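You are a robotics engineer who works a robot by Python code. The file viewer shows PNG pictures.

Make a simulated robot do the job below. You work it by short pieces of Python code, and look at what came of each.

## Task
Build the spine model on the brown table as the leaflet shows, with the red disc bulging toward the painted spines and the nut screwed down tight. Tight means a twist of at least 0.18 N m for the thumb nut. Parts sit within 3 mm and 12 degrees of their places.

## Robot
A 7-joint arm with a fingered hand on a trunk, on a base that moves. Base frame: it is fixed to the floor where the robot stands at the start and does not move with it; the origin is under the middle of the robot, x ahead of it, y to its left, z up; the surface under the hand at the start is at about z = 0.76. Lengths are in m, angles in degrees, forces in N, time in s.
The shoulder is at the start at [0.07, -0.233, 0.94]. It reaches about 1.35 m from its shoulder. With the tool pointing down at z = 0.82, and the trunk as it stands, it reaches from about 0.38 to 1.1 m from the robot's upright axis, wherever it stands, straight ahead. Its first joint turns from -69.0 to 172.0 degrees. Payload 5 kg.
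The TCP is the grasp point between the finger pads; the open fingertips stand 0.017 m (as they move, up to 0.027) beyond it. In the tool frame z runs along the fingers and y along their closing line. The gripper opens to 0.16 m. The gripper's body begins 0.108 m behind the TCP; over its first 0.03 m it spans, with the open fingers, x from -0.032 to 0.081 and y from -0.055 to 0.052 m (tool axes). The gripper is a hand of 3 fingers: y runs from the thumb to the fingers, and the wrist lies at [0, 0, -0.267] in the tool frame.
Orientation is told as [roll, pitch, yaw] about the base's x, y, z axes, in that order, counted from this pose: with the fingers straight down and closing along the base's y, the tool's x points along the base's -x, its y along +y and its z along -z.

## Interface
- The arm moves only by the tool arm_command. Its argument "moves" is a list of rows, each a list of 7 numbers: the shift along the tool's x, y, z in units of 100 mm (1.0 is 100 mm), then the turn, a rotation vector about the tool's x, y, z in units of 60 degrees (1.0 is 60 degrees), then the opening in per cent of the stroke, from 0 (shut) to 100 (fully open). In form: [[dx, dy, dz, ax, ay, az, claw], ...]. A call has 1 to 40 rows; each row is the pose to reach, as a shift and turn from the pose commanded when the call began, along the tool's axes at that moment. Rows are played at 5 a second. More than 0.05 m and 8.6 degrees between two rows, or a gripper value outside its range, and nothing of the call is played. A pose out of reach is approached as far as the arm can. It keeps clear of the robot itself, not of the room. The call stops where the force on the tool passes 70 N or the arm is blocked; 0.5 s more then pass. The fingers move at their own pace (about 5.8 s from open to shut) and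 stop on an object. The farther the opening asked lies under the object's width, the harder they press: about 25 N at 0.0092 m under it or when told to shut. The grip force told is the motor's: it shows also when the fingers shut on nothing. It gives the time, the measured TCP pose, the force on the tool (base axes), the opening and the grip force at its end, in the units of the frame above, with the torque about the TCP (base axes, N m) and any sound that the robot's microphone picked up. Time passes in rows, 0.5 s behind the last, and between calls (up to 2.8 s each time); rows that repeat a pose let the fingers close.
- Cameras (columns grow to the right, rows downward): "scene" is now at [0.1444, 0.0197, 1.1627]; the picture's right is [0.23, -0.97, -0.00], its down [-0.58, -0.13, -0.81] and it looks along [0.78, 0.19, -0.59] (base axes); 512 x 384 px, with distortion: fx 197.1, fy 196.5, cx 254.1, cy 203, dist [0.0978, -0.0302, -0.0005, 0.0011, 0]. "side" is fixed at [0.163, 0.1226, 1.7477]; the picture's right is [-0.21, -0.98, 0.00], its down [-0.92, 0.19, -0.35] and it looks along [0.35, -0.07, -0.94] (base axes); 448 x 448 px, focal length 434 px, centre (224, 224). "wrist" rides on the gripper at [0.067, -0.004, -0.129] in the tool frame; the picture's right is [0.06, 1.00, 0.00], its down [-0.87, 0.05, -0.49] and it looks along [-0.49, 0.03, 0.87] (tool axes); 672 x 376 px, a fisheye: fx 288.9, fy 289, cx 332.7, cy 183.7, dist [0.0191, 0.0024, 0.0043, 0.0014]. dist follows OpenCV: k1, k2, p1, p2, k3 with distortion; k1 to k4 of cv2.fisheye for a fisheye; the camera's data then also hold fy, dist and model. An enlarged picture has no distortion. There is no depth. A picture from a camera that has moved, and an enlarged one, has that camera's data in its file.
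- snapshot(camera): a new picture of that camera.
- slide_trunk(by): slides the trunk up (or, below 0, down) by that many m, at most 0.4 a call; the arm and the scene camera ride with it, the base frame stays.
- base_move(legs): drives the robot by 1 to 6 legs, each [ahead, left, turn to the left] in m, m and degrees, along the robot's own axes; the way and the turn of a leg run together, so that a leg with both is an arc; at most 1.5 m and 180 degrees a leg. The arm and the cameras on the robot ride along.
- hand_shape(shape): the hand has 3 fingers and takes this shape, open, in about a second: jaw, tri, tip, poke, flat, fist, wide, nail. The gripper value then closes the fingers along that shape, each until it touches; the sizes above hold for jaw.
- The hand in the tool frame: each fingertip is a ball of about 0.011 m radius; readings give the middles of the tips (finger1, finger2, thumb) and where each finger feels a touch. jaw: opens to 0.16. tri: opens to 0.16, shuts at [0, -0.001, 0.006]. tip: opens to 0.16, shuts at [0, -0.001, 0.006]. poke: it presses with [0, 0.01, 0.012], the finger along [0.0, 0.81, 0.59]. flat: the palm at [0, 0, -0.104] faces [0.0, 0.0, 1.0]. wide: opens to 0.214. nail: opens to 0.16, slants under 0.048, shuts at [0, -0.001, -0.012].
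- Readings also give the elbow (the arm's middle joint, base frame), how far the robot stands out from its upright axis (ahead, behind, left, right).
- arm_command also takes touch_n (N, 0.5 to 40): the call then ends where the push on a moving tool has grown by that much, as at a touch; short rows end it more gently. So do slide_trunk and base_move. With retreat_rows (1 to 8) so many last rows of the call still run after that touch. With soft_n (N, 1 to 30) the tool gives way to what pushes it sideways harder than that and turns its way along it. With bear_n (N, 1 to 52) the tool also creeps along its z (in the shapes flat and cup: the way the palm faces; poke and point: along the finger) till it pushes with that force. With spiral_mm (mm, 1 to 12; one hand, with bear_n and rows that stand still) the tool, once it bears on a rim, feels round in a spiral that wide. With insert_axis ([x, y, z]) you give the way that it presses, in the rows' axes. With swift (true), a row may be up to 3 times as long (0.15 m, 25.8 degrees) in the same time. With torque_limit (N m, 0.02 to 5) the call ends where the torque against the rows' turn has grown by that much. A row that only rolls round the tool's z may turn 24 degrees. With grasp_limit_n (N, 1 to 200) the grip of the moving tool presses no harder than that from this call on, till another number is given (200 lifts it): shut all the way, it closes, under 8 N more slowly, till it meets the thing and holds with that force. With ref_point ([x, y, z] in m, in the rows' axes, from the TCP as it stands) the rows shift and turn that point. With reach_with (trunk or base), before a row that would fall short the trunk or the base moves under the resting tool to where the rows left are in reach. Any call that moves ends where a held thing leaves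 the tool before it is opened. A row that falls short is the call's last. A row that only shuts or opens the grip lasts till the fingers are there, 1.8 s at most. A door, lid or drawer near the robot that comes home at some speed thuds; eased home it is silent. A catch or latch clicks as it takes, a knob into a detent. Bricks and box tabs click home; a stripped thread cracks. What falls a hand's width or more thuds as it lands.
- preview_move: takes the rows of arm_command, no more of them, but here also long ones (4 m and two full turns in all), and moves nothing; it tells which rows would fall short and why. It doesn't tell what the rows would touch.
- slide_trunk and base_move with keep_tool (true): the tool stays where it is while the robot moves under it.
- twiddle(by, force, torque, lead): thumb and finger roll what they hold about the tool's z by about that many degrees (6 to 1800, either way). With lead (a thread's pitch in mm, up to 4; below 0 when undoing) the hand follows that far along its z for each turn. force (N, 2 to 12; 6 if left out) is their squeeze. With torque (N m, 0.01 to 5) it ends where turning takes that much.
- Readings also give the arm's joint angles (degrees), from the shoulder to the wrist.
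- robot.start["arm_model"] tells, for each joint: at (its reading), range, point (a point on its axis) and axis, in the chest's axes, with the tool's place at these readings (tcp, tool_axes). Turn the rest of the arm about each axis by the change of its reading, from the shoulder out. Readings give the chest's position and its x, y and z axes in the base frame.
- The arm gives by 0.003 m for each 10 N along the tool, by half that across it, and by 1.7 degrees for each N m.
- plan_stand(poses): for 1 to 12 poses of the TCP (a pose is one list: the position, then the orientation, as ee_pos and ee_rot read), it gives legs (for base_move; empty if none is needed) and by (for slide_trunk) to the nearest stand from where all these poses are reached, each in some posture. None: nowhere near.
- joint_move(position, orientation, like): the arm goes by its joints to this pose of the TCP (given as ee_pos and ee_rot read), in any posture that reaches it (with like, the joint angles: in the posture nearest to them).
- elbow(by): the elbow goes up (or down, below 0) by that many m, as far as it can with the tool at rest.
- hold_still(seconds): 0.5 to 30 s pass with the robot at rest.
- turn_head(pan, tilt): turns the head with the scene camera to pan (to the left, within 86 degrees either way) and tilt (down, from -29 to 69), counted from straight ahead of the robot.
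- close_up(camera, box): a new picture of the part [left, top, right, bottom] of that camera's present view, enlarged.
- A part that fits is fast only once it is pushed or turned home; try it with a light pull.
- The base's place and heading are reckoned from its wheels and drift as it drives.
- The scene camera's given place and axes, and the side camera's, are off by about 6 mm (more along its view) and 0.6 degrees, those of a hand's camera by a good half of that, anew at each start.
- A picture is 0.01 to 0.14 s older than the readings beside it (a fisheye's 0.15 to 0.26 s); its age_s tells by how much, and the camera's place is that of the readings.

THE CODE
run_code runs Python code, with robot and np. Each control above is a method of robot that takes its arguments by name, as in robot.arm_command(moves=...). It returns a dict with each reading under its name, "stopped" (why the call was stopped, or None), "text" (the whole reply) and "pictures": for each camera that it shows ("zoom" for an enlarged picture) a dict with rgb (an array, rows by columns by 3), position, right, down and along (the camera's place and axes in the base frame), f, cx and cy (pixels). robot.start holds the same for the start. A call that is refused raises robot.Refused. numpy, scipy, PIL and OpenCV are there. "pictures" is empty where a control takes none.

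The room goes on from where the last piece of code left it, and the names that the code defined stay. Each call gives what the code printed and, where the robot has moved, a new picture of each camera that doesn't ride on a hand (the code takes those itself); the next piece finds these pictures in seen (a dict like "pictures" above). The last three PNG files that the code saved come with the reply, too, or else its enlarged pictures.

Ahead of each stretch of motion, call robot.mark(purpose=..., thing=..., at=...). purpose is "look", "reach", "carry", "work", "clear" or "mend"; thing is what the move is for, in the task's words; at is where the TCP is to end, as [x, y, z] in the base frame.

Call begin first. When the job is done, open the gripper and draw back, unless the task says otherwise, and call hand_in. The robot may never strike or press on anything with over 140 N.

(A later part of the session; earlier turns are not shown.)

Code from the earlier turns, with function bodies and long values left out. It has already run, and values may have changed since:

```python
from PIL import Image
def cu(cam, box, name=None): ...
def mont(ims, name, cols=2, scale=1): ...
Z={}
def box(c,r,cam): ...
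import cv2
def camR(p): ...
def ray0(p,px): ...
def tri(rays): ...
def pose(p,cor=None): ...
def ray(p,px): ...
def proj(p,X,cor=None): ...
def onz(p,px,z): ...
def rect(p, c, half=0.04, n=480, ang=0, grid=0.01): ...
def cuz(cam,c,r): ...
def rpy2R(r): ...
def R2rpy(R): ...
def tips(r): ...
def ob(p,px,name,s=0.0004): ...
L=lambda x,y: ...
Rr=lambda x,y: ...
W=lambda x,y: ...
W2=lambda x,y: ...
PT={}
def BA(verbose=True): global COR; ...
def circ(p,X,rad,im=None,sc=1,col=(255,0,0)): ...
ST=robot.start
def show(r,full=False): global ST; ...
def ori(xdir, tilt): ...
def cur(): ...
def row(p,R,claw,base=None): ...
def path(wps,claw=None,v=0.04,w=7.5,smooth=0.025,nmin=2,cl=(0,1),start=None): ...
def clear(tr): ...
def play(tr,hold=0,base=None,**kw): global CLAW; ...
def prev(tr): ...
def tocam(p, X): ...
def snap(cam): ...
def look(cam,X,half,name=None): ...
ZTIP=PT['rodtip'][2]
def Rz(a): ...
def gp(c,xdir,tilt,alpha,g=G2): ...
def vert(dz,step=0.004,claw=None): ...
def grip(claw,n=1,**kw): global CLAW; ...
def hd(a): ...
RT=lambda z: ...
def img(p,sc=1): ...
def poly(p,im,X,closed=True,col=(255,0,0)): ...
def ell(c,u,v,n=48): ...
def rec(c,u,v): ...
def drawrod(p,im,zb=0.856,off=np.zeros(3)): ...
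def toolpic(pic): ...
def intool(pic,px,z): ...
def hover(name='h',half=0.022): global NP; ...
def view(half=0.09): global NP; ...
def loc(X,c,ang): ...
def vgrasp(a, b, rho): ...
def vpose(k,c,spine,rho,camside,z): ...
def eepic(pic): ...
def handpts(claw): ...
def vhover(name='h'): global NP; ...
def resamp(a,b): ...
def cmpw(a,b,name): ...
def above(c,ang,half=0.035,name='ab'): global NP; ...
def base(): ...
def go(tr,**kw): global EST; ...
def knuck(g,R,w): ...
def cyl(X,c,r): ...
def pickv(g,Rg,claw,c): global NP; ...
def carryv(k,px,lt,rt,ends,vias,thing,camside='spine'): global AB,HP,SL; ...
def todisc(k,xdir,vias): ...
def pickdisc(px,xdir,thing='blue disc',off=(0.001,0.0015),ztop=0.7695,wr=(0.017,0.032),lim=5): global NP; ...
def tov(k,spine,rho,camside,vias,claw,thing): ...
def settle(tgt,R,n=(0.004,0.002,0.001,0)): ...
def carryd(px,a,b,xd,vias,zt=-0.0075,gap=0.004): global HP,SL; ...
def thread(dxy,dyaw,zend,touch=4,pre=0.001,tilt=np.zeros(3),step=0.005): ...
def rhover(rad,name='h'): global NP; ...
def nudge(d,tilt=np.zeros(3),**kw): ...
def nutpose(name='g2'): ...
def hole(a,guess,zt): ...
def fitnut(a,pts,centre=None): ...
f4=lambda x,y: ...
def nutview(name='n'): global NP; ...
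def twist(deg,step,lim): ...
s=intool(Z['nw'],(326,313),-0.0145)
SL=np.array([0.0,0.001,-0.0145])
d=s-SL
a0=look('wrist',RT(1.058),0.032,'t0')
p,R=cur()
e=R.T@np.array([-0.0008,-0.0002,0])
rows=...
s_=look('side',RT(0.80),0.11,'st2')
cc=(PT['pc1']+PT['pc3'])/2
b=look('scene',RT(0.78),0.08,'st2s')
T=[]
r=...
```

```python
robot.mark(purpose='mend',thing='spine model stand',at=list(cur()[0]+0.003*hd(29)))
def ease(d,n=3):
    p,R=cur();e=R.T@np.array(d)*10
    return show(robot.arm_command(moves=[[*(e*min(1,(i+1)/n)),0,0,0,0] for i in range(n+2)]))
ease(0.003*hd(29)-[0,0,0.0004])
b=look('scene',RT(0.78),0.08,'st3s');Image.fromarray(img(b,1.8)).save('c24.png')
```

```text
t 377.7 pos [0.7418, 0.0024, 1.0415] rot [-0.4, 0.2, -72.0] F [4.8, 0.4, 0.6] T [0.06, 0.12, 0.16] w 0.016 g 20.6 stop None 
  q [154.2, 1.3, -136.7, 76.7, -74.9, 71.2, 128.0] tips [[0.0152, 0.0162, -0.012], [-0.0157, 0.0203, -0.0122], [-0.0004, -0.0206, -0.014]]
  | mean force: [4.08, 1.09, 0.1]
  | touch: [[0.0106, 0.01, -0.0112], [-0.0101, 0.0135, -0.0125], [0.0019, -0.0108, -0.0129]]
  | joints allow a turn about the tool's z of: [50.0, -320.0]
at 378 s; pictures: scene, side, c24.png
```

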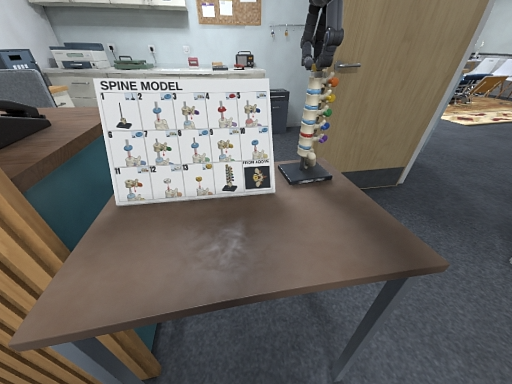

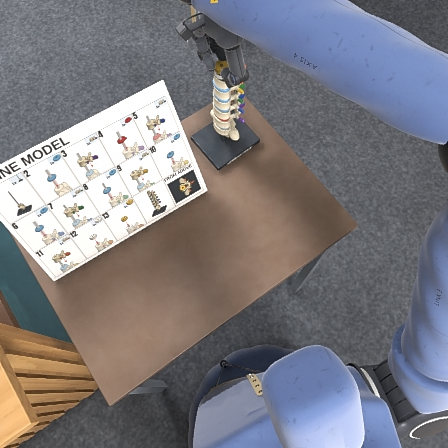

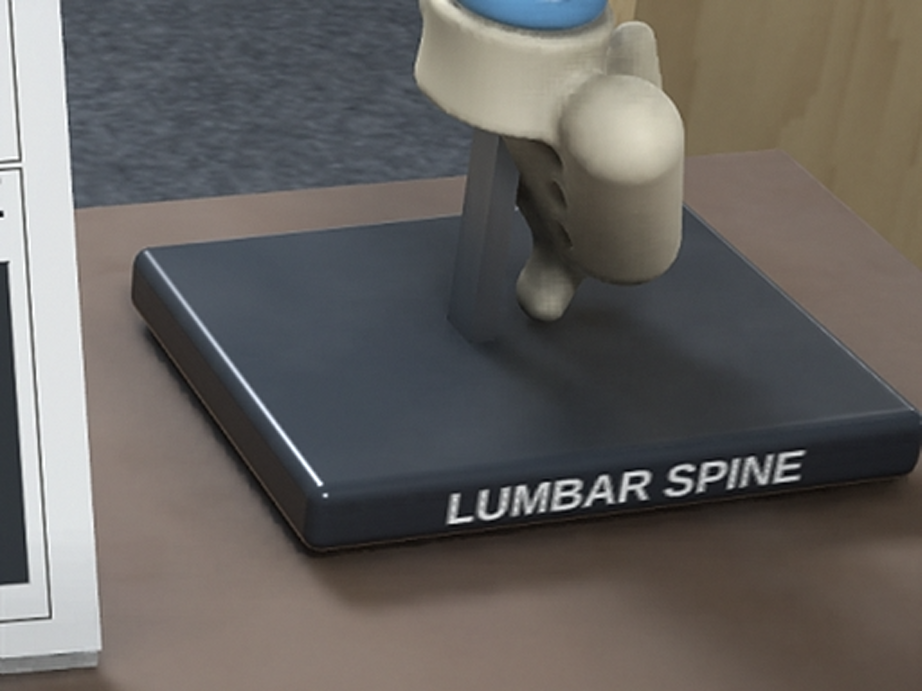

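```python
s_=look('side',RT(0.80),0.11,'st3')
def bright(p,guess,r=6):
    im=cv2.GaussianBlur(img(p).astype(float).sum(2),(0,0),0.8);x,y=int(round(guess[0])),int(round(guess[1]));sub=im[y-r:y+r+1,x-r:x+r+1]
    w=np.clip(sub-(sub.max()+np.median(sub))/2,0,None);yy,xx=np.mgrid[-r:r+1,-r:r+1];return np.array([x+(w*xx).sum()/w.sum(),y+(w*yy).sum()/w.sum()])
def unrect(px,c,half,n,ang): return c+hd(ang)*(n/2-px[1])*2*half/n+hd(ang-90)*(px[0]-n/2)*2*half/n
for nm,a,b in (('pc1',(108,561),(148,252)),('pc2',(520,613),(324,496))):
    q=bright(s_,proj(s_,unrect(a,cc,0.1,720,-57)))
    x,e=tri([ray(s_,q),ray(Z['st3s'],(b[0]/1.8-0.2,b[1]/1.8-0.2))]);print(nm,x,PT[nm],e[0],onz(s_,q,PT[nm][2]))
    if nm=='pc1':A=onz(s_,q,PT[nm][2])
    else:B=onz(s_,q,PT[nm][2])
a0=np.arctan2(*(PT['pc1']-PT['pc2'])[1::-1]);a1=np.arctan2(*(A-B)[1::-1]);print(np.degrees(a1-a0),np.linalg.norm(A-B),np.linalg.norm(PT['pc1']-PT['pc2']))
rodflat=B+Rz(np.degrees(a1-a0))@(RT(B[2])-PT['pc2']);print('rod if flat',rodflat)
nutview();p,R=cur()
```

```text
pc1 [0.7714 0.0765 0.7799] [0.7548 0.0792 0.7794] 0.0001661732803737016 [0.7716 0.0766 0.7794]
pc2 [0.6689 0.0268 0.778 ] [0.6592 0.017  0.7794] 0.00012078815749143107 [0.6682 0.0268 0.7794]
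-7.305397131538787 0.1147540983471478 0.11406467555515061
rod if flat [0.7457 0.0013 0.7794]
at 378 s; pictures: n49.png
```

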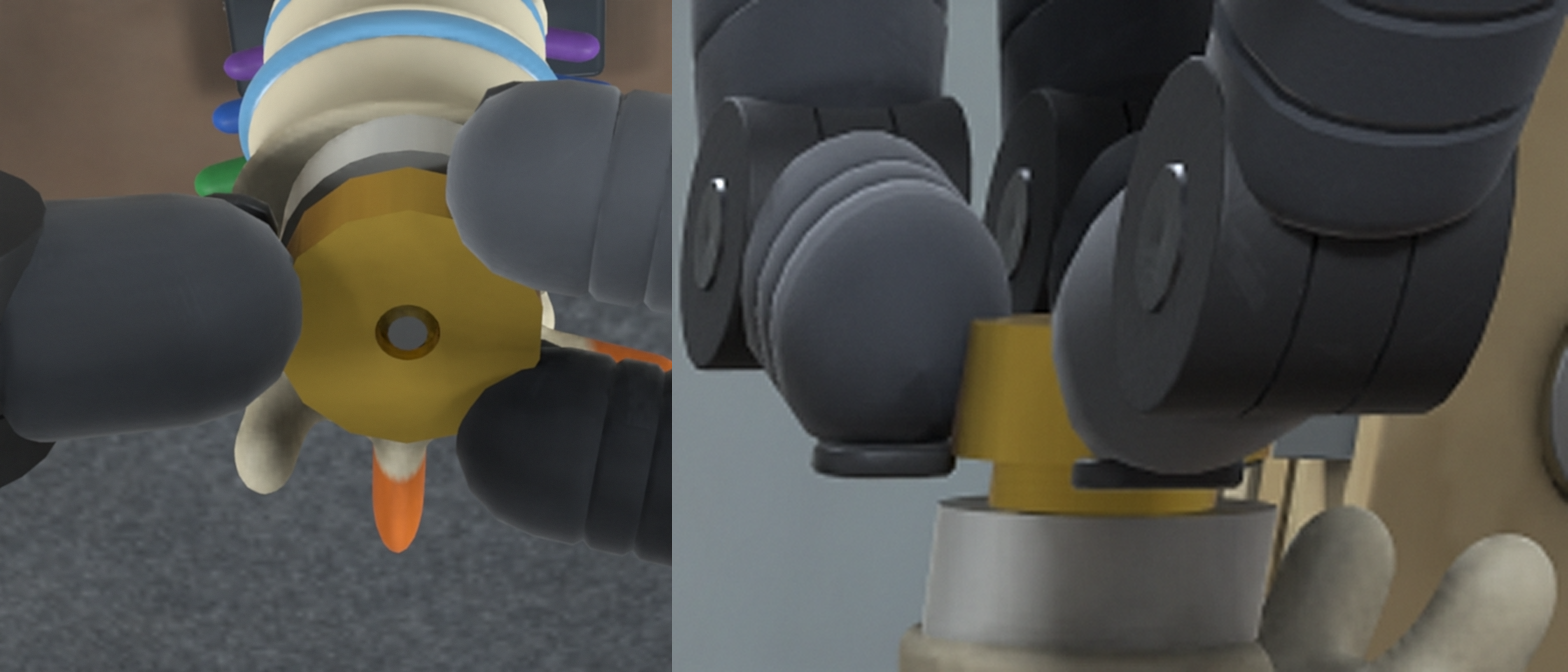

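```python
ease(0.0022*hd(12)-[0,0,0.0003],2)
```

```text
t 378.6 pos [0.7441, 0.0029, 1.0414] rot [-0.4, 0.2, -71.9] F [-1.2, 0.9, 0.4] T [-0.02, 0.07, 0.19] w 0.016 g 19.3 stop None 
  q [154.1, 1.2, -136.8, 76.5, -74.9, 71.2, 127.8] tips [[0.0152, 0.0162, -0.012], [-0.0155, 0.0194, -0.0116], [0.0, -0.0197, -0.0139]]
  | mean force: [-1.63, 0.43, 0.28]
  | touch: [[0.0103, 0.0097, -0.0119], [-0.01, 0.0129, -0.0118], [0.0008, -0.0111, -0.0132]]
  | joints allow a turn about the tool's z of: [50.0, -320.0]
at 379 s; pictures: scene, side
```

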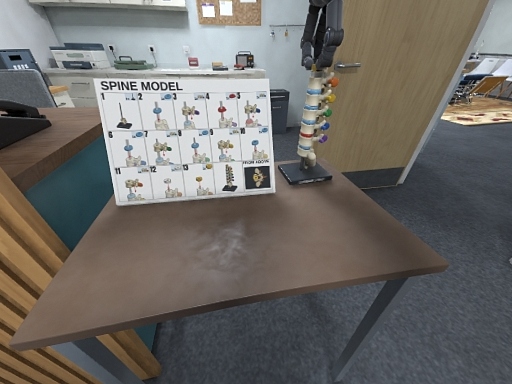

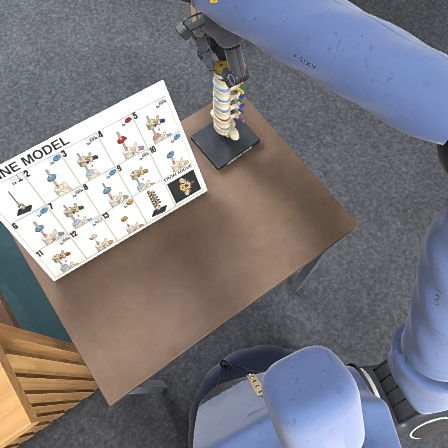

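```python
ROD=np.array([0.746,0.0015])
a=look('wrist',RT(1.058),0.032,'t1')
im=img(a).astype(float);m=((im[...,2]>0.75*im[...,0])&(im[...,0]>60)).astype('uint8');n,lab,st,cen=cv2.connectedComponentsWithStats(m)
k=min([i for i in range(1,n) if 500<st[i,4]<2500],key=lambda i:np.hypot(*(cen[i]-[340,325])))
SL=intool(a,cen[k],-0.0143);print(cen[k],SL)
assert np.linalg.norm(SL[:2])<0.004
robot.mark(purpose='work',thing='thumb nut',at=list(cur()[0]))
p,R=cur();e=R.T@np.array([-0.0003,0.0001,-0.0003])*10
rows=[[*e,0,0,2*(i+1)/60,0] for i in range(10)]
show(robot.arm_command(moves=rows,torque_limit=0.15,ref_point=[float(v) for v in SL]))
T=[ST['ft_torque']]
for i in range(3):
    r=robot.hold_still(seconds=0.5);T.append(r['ft_torque'])
show(r);print(np.array(T),np.mean(T,0))
s_=look('side',RT(0.80),0.11,'st4');b=look('wrist',RT(1.058),0.032,'t2')
mont([img(a),img(b),rect(s_,cc,0.1,672,-64.3)],'c25.png',cols=2)
```

```text
[358.6864 311.9119] [-0.0018  0.0022 -0.0143]
t 380.9 pos [0.7437, 0.0048, 1.0401] rot [0.0, -0.3, -92.0] F [-0.9, 4.1, -0.3] T [-0.05, -0.01, 0.16] w 0.0153 g 20.0 stop None 
  q [153.3, 1.5, -135.1, 75.8, -77.9, 69.7, 146.1] tips [[0.0145, 0.0125, -0.0126], [-0.0149, 0.02, -0.0133], [0.0001, -0.0202, -0.0136]]
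  | touch: [[0.0079, 0.0091, -0.0137], [-0.0104, 0.0152, -0.0131], [-0.0023, -0.0103, -0.0139]]
  | joints allow a turn about the tool's z of: [30.0, -340.0]
t 382.4 pos [0.7438, 0.0049, 1.0402] rot [0.0, -0.3, -92.0] F [-0.4, 4.4, 0.0] T [-0.07, -0.03, 0.15] w 0.0147 g 19.7 stop None 
  q [153.3, 1.5, -135.0, 75.8, -78.0, 69.7, 146.1] tips [[0.0145, 0.0125, -0.0126], [-0.0149, 0.02, -0.0133], [0.0001, -0.0202, -0.0136]]
  | mean force: [-0.18, 4.81, -0.12]
  | touch: [[0.0086, 0.0085, -0.0132], [-0.01, 0.0151, -0.0132], [-0.0025, -0.0116, -0.0138]]
[[-0.05 -0.01  0.16]
 [-0.06  0.01  0.1 ]
 [-0.07 -0.01  0.16]
 [-0.07 -0.03  0.15]] [-0.0625 -0.01    0.1425]
at 382 s; pictures: scene, side, c25.png
```

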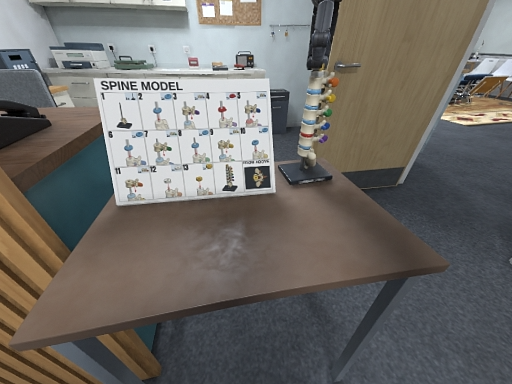

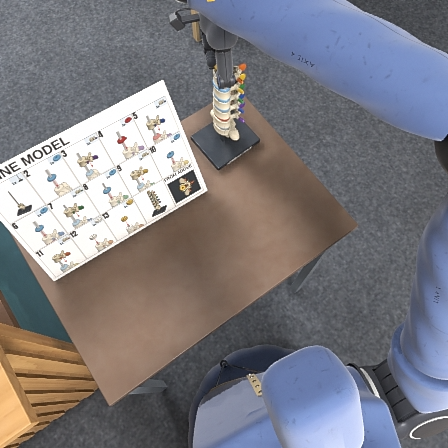

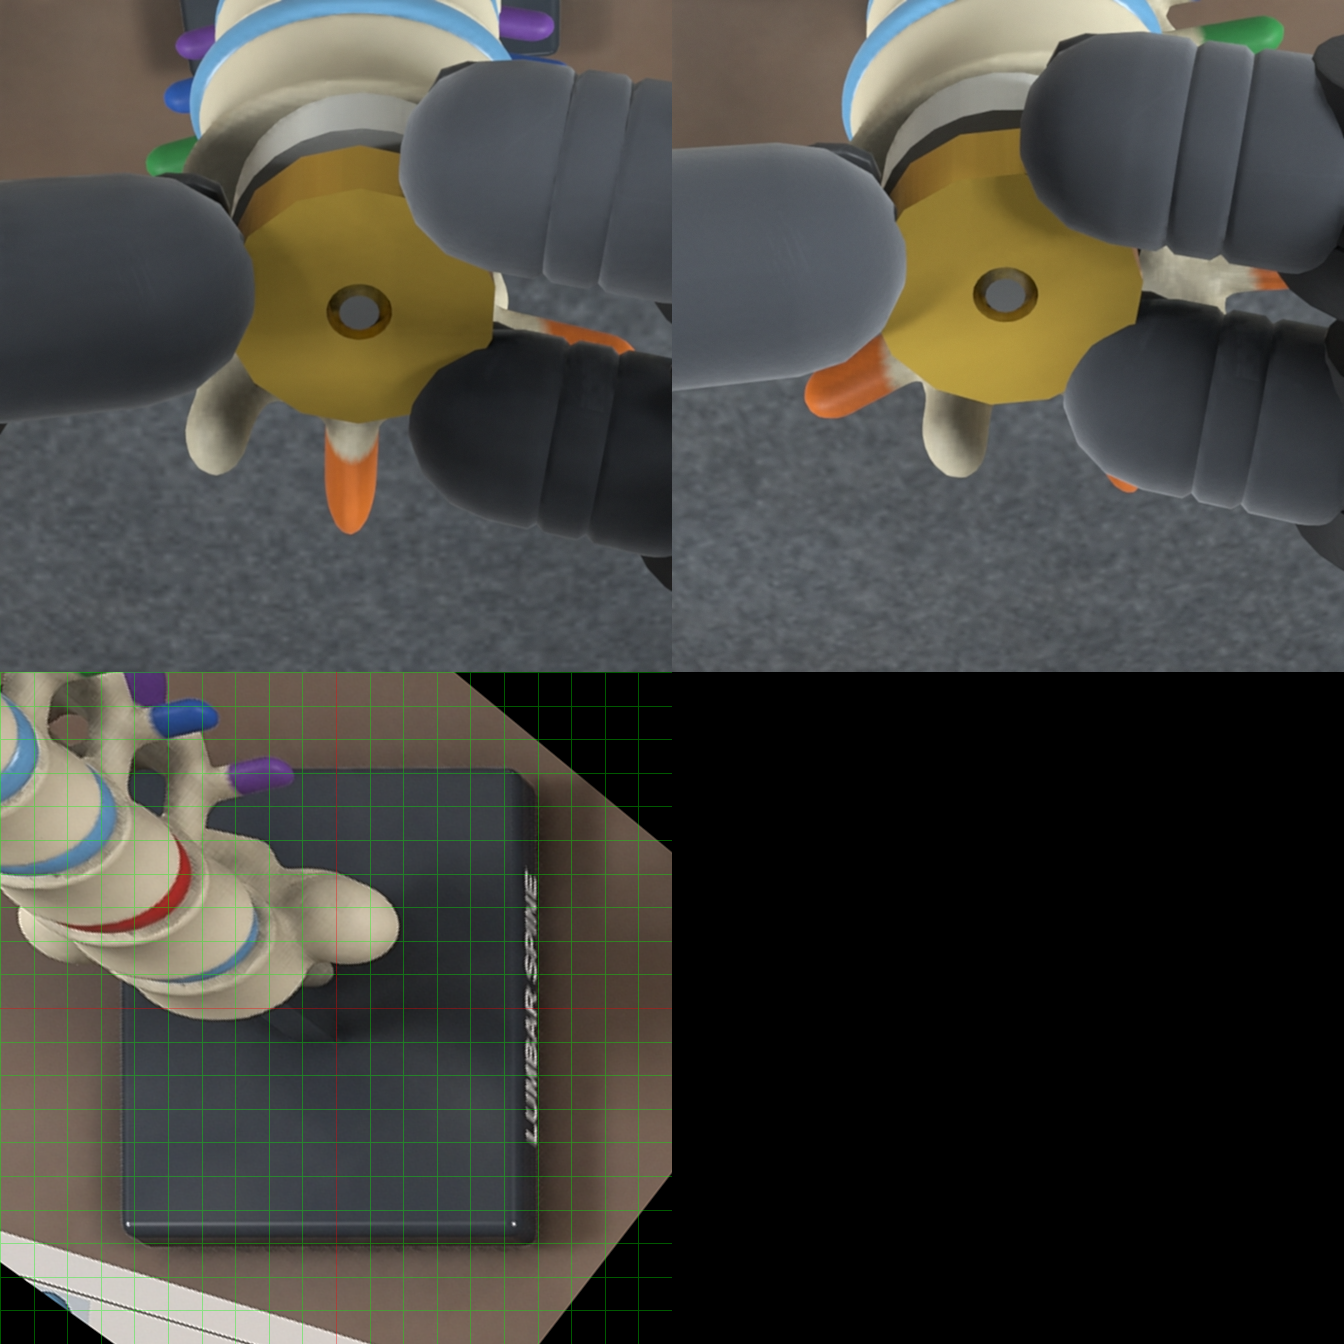

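```python
SL=intool(Z['t2'],(1005-672,294.5),-0.0148);print(SL)
p,R=cur();c=p+R@SL;print(c)
c=c+[0.0003,0.0012,0]
R2=ori(150,0);S2=np.array([0.0,0.001,-0.0155]);q=c-R2@S2
CLAW=18
tr=[(p+[0,0.0005,0],R,18)]+path([(q,R2)],w=8,v=0.01,start=(p+[0,0.0005,0],R))
play(tr)
def nutcentre(name):
    a=look('wrist',RT(1.056),0.02,name);im=img(a).astype(float)
    m=((im[...,2]>0.75*im[...,0])&(im[...,0]>50)).astype('uint8');n,lab,st,cen=cv2.connectedComponentsWithStats(m)
    k=min([i for i in range(1,n) if 1500<st[i,4]<6000],key=lambda i:np.hypot(*(cen[i]-[336,336])))
    return a,cen[k]
a,px=nutcentre('t3');print(px,intool(a,px,-0.0155))
b=look('scene',RT(ZTIP),0.032,'t3s')
mont([img(a),img(b,1.75)],'c26.png')
```

```text
[-0.0032  0.0019 -0.0148]
[0.7456 0.0017 1.055 ]
t 386.6 pos [0.7459, 0.0007, 1.0403] rot [0.2, 0.3, -30.2] F [-0.2, -0.4, 1.3] T [-0.02, -0.02, 0.03] w 0.0296 g 0.1 stop None 
  q [155.7, 0.9, -139.5, 78.2, -67.6, 72.6, 91.2] tips [[0.014, 0.0253, -0.0115], [-0.015, 0.0245, -0.0123], [-0.0002, -0.0267, -0.0134]]
  | joints allow a turn about the tool's z of: [90.0, -270.0]
[335.7802 339.1468] [-0.0001  0.0007 -0.0155]
at 387 s; pictures: scene, side, c26.png
```

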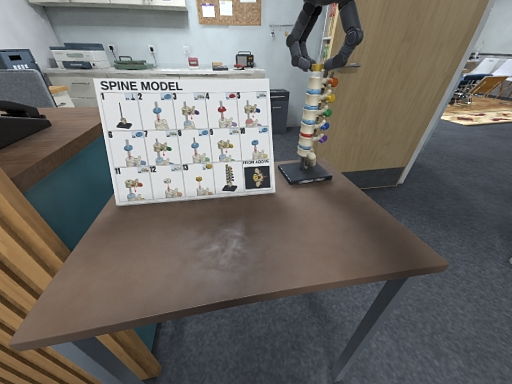

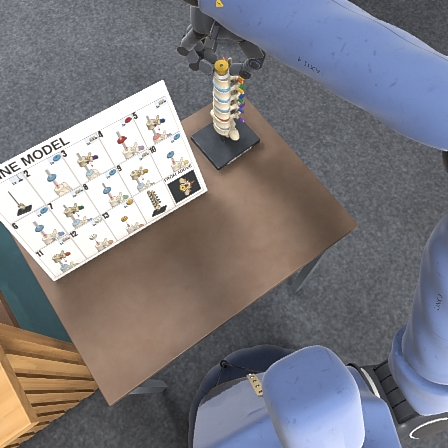

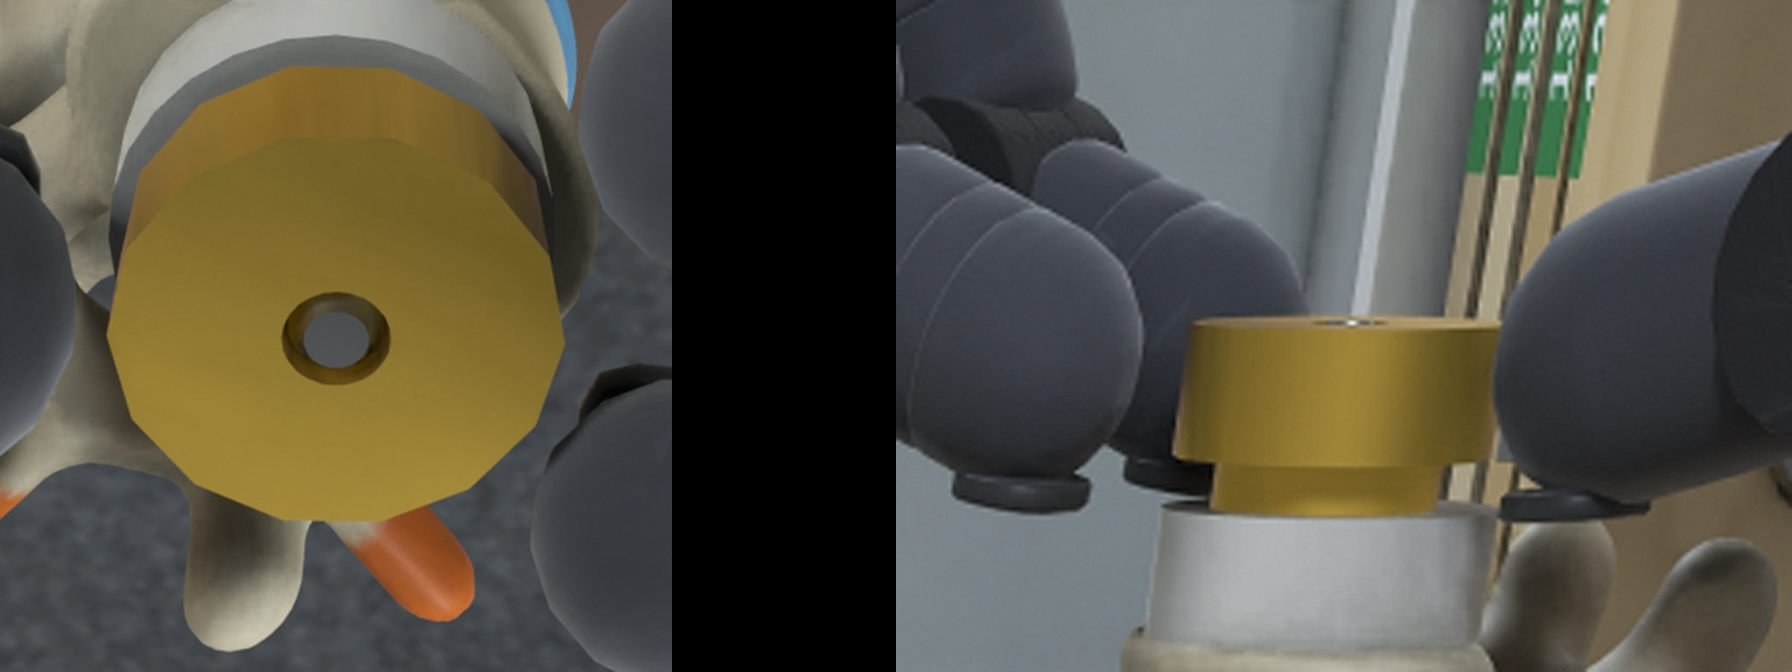

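```python
show(robot.arm_command(moves=[[-0.003,-0.004,-0.005,0,0,0,14]]+[[-0.003,-0.004,-0.005,0,0,0,0]]*3,grasp_limit_n=40));CLAW=0
a,px=nutcentre('t4');SL=intool(a,px,-0.015);print(SL)
def stroke(deg,lim):
    n=int(np.ceil(deg/2))
    show(robot.arm_command(moves=[[0,0,0,0,0,deg*(i+1)/n/60,0] for i in range(n)],torque_limit=lim,ref_point=[float(v) for v in SL]))
    T=[ST['ft_torque']]
    for i in range(2):
        r=robot.hold_still(seconds=0.5);T.append(r['ft_torque'])
    show(r);print(np.array(T)[:,2],np.mean(T,0))
if np.linalg.norm(ST['mean force'][:2])<3.5: stroke(12,0.35)
b,px=nutcentre('t5');print(intool(b,px,-0.015))
s_=look('side',RT(0.80),0.11,'st5');c_=look('scene',RT(ZTIP),0.032)
mont([img(a),img(b),rect(s_,cc,0.1,672,-64.3),img(c_,1.3)],'c27.png',cols=2)
```

```text
t 388.2 pos [0.7454, -0.0004, 1.0404] rot [0.1, 0.4, -30.2] F [-1.3, -2.6, -0.2] T [0.01, -0.01, -0.03] w 0.0168 g 24.8 stop None 
  q [155.7, 1.0, -139.5, 78.2, -67.6, 72.7, 91.2] tips [[0.0151, 0.017, -0.0128], [-0.0148, 0.0188, -0.0125], [-0.0001, -0.0204, -0.0147]]
  | mean force: [-1.27, -2.28, 0.11]
  | touch: [[0.0104, 0.0108, -0.0131], [-0.0108, 0.0111, -0.0135], [-0.0001, -0.0114, -0.0132]]
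  | joints allow a turn about the tool's z of: [90.0, -270.0]
[-0.0005  0.0017 -0.015 ]
t 390.4 pos [0.7453, -0.0003, 1.0407] rot [0.4, 0.4, -41.6] F [-2.7, -5.4, 0.4] T [0.05, -0.07, 0.27] w 0.0159 g 25.1 stop None 
  q [154.5, 1.6, -137.2, 77.3, -72.2, 71.1, 99.6] tips [[0.0147, 0.0161, -0.0135], [-0.0148, 0.0188, -0.0125], [-0.0001, -0.0204, -0.0147]]
  | touch: [[0.0103, 0.0104, -0.0131], [-0.01, 0.0117, -0.0128], [0.0012, -0.0108, -0.0141]]
  | joints allow a turn about the tool's z of: [80.0, -290.0]
t 391.4 pos [0.7454, -0.0003, 1.0406] rot [0.4, 0.3, -41.7] F [-3.6, -4.0, -0.1] T [0.06, -0.04, 0.27] w 0.0159 g 25.5 stop None 
  q [154.5, 1.7, -137.2, 77.3, -72.3, 71.1, 99.7] tips [[0.015, 0.0175, -0.0134], [-0.0148, 0.0188, -0.0125], [-0.0001, -0.0204, -0.0147]]
  | mean force: [-3.23, -3.6, -0.02]
  | touch: [[0.0099, 0.0113, -0.0126], [-0.0097, 0.0128, -0.0129], [0.0009, -0.0111, -0.0142]]
[0.27 0.28 0.27] [ 0.05   -0.0433  0.2733]
[ 0.0003  0.0017 -0.015 ]
at 391 s; pictures: scene, side, c27.png
```

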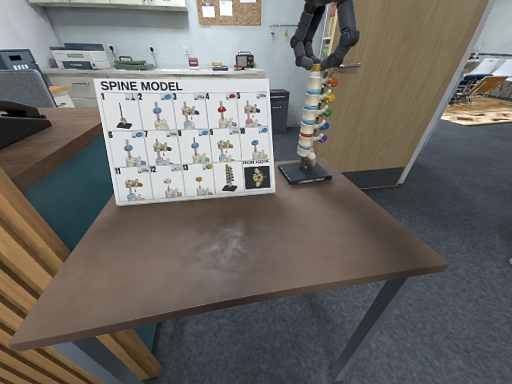

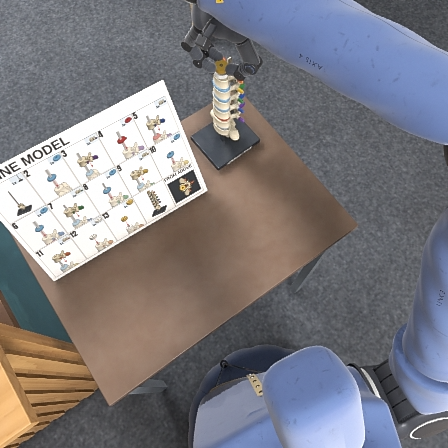

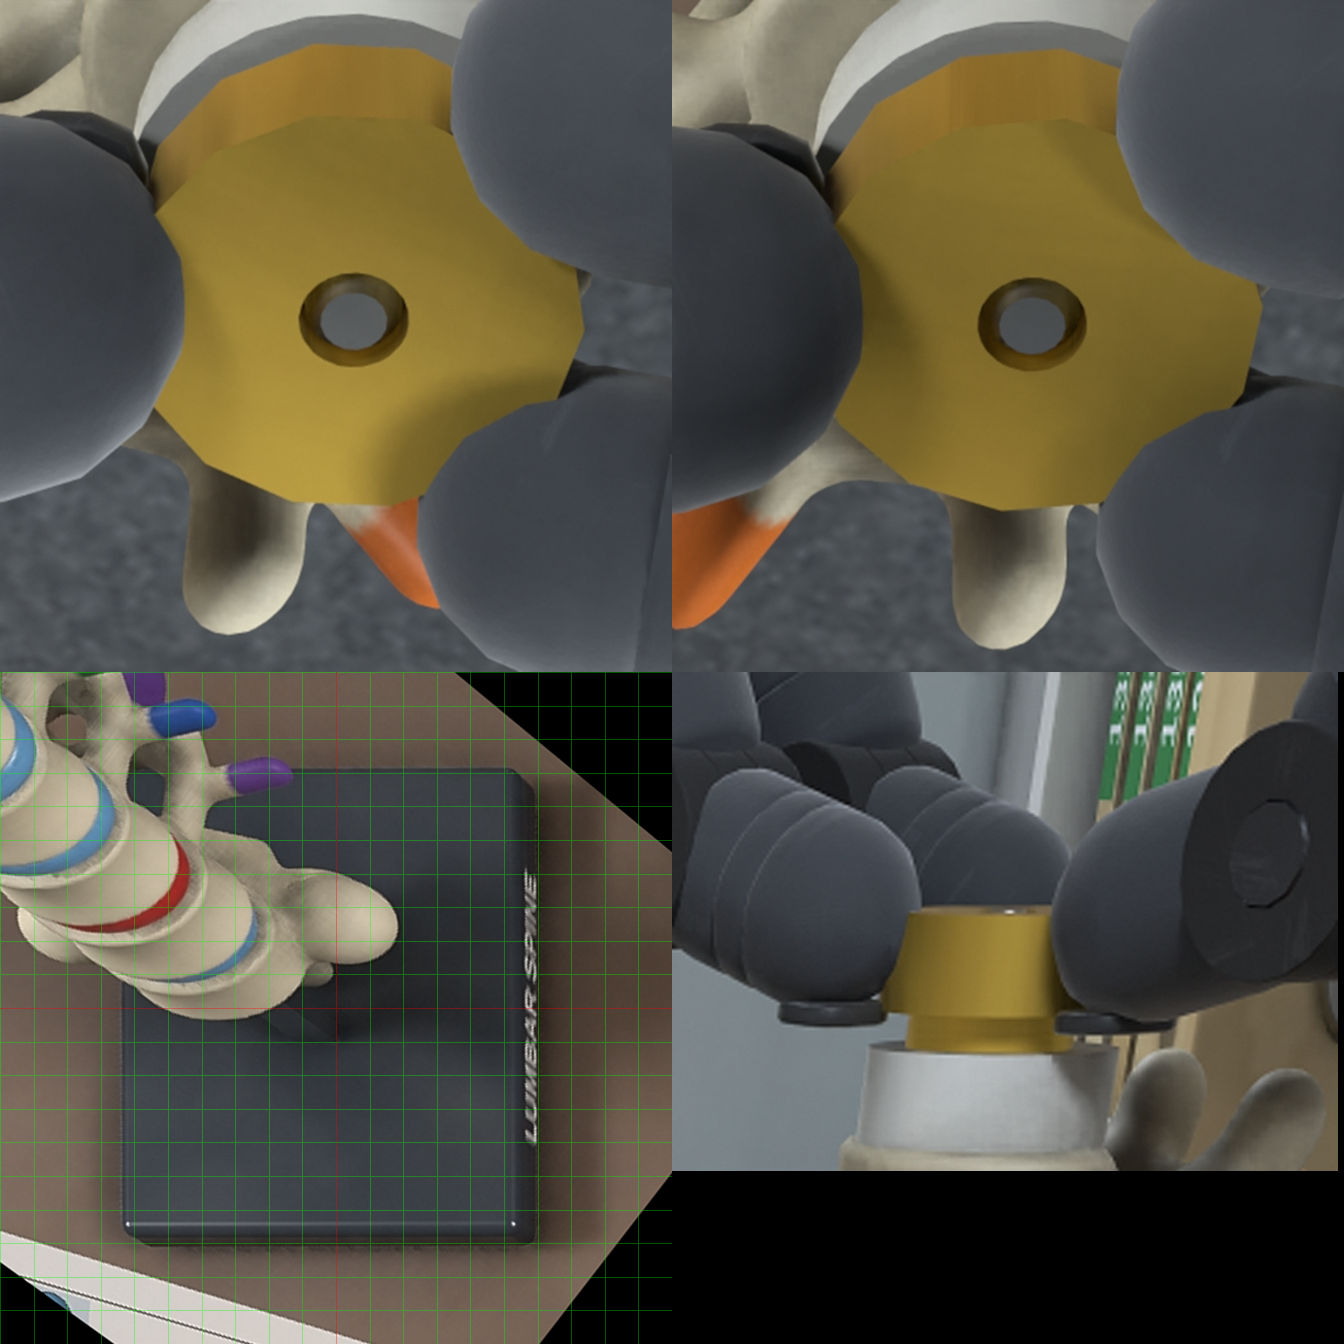

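```python
p,R=cur();q=p+[-0.0007,-0.0008,0.0003]
end=np.array([0.58,-0.10,1.12])
robot.mark(purpose='clear',thing='thumb nut',at=list(end))
CLAW=22
tr=[(q,R,14),(q,R,22)]+path([(q+[0,0,0.06],R),(end,R)],claw=60,v=0.03,smooth=0.014,start=(q,R),cl=(0.3,1))
if prev(tr): play(tr,grasp_limit_n=200)
b=look('scene',RT(0.915),0.19,'fin');s_=look('side',RT(0.93),0.15,'find')
mont([img(b,2),img(s_,1.7)],'f1.png')
u=look('scene',RT(1.005),0.065,'finu');l=look('scene',RT(0.9),0.065,'finl')
mont([img(u,1.7),img(l,1.7)],'f2.png')
s2=look('side',RT(1.0),0.09,'find2')
mont([rect(s2,RT(z),0.06,600,-64.3) for z in (1.025,0.9905,0.956)],'f3.png',cols=3)
```

```text
13 rows; clear rod/leaflet/table [0.006  0.0688 0.2807] reach ok
t 395.4 pos [0.5795, -0.0982, 1.1204] rot [0.5, 0.3, -42.1] F [0.2, -0.5, 0.5] T [0.01, 0.01, 0.01] w 0.0949 g 0.0 stop None 
  q [169.8, 12.6, -135.1, 93.1, -83.4, 73.9, 92.8] tips [[0.015, 0.059, 0.0064], [-0.0145, 0.0588, 0.0064], [0.0004, -0.0605, 0.0055]]
  | joints allow a turn about the tool's z of: [80.0, -260.0]
at 395 s; pictures: scene, side, f2.png, f3.png
```

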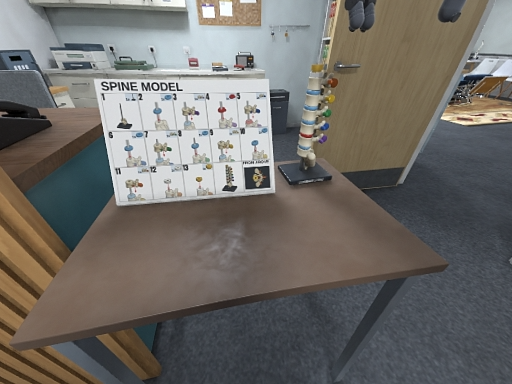

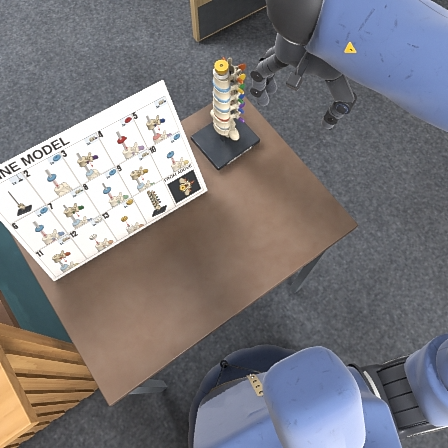

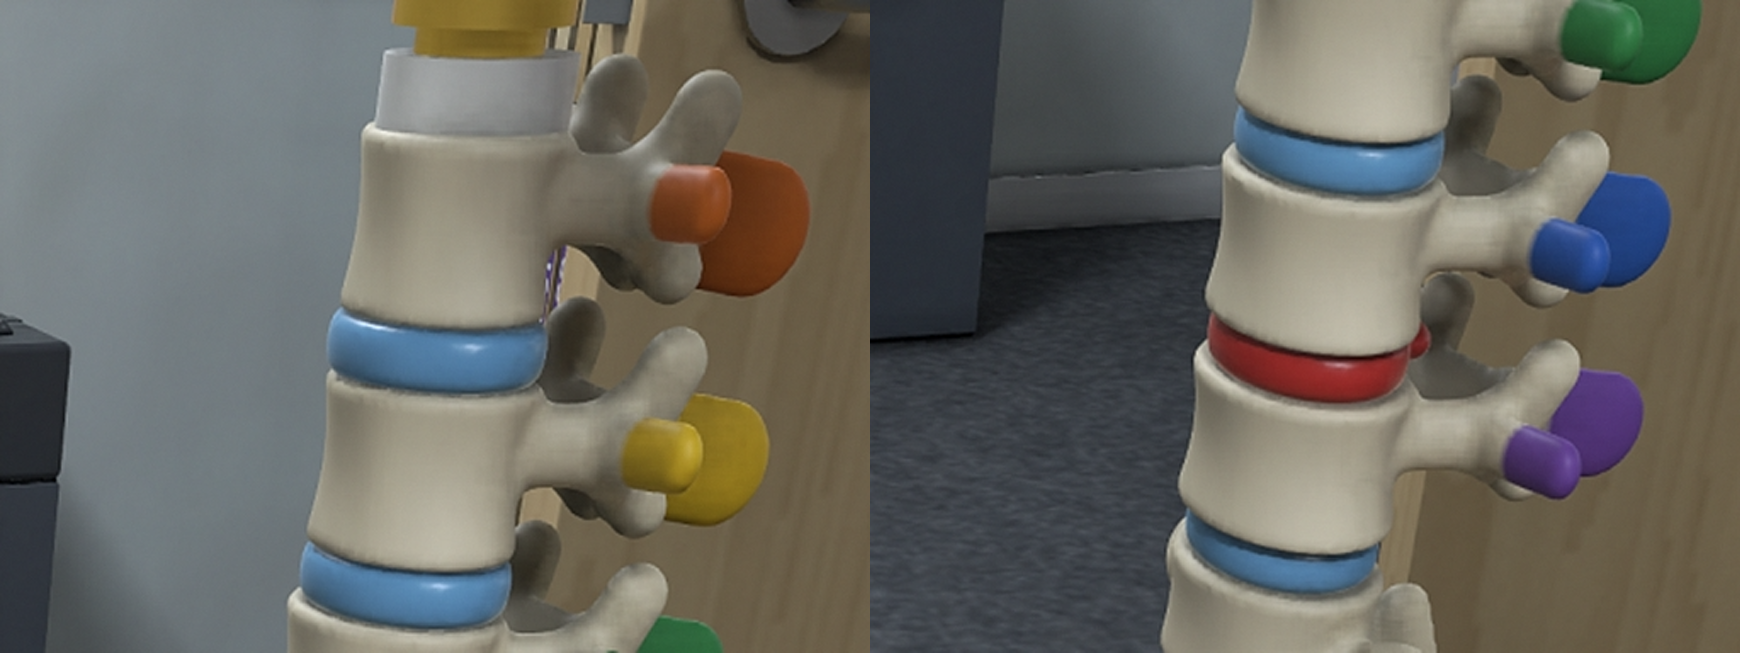

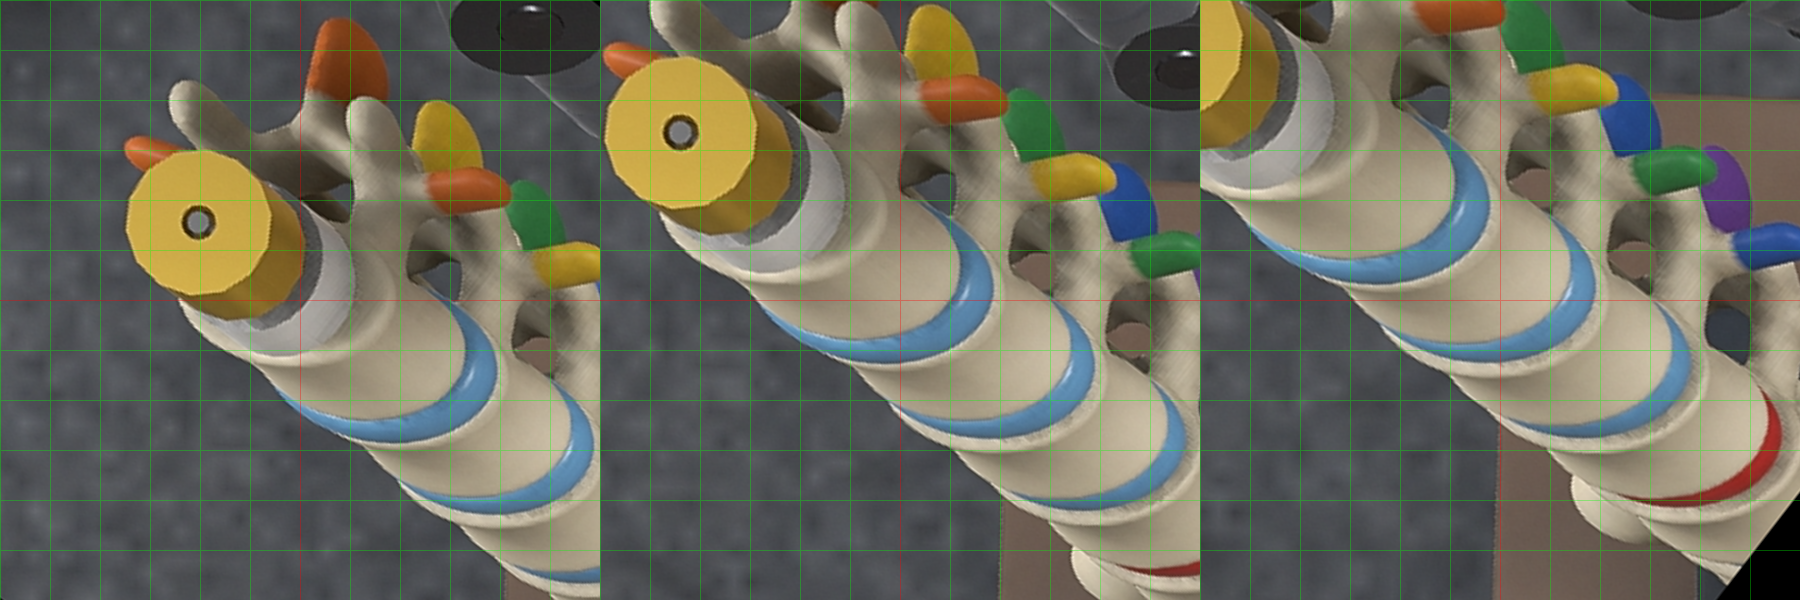

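```python
from PIL import Image
import numpy as np
a=robot.snapshot(camera="scene"); b=robot.snapshot(camera="side")
def proj(p,X):
    d=np.array(X)-np.array(p['position'])
    z=d@np.array(p['along'])
    return p['cx']+p['f']*(d@np.array(p['right']))/z, p['cy']+p['f']*(d@np.array(p['down']))/z
pa=a['pictures']['scene']; pb=b['pictures']['side']
u,v=proj(pa,[0.746,0.0015,0.91]); print(u,v)
z1=robot.close_up(camera="scene",box=[int(u-60),max(0,int(v-60)),int(u+60),int(v+60)])
Image.fromarray(np.array(z1['pictures']['zoom']['rgb']).astype('uint8')).save('fin_scene.png')
u,v=proj(pb,[0.746,0.0015,0.91]); print(u,v)
z2=robot.close_up(camera="side",box=[int(u-60),max(0,int(v-60)),int(u+60),int(v+60)])
Image.fromarray(np.array(z2['pictures']['zoom']['rgb']).astype('uint8')).save('fin_side.png')
Image.fromarray(np.array(pb['rgb']).astype('uint8')).resize((896,896)).save('fin_side_full.png')
print(a['text'][:900])
```

```text
308.6126389673458 128.85047836608007
223.40830269949697 110.28332938144015
taken
at 395 s; pictures: fin_scene.png, fin_side.png, fin_side_full.png
```

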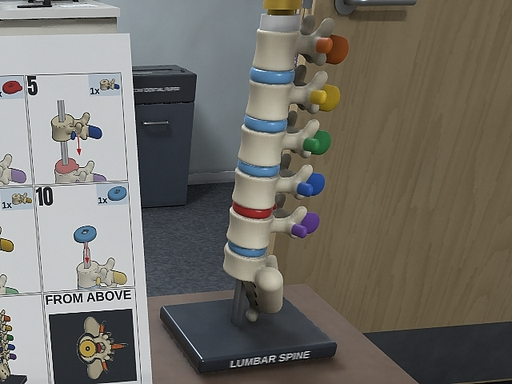

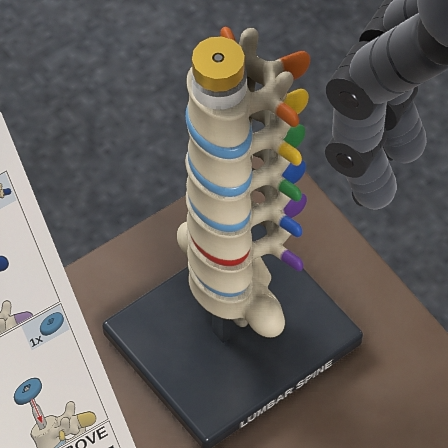

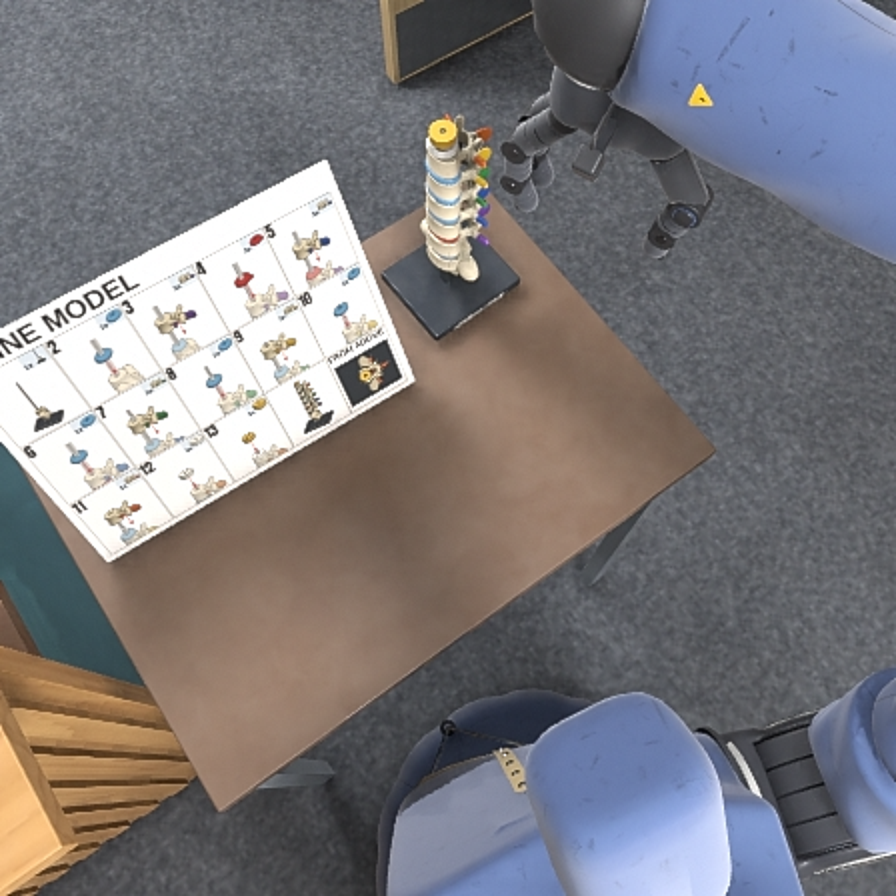

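Request:
hand_in()

```text
Handed in.
```

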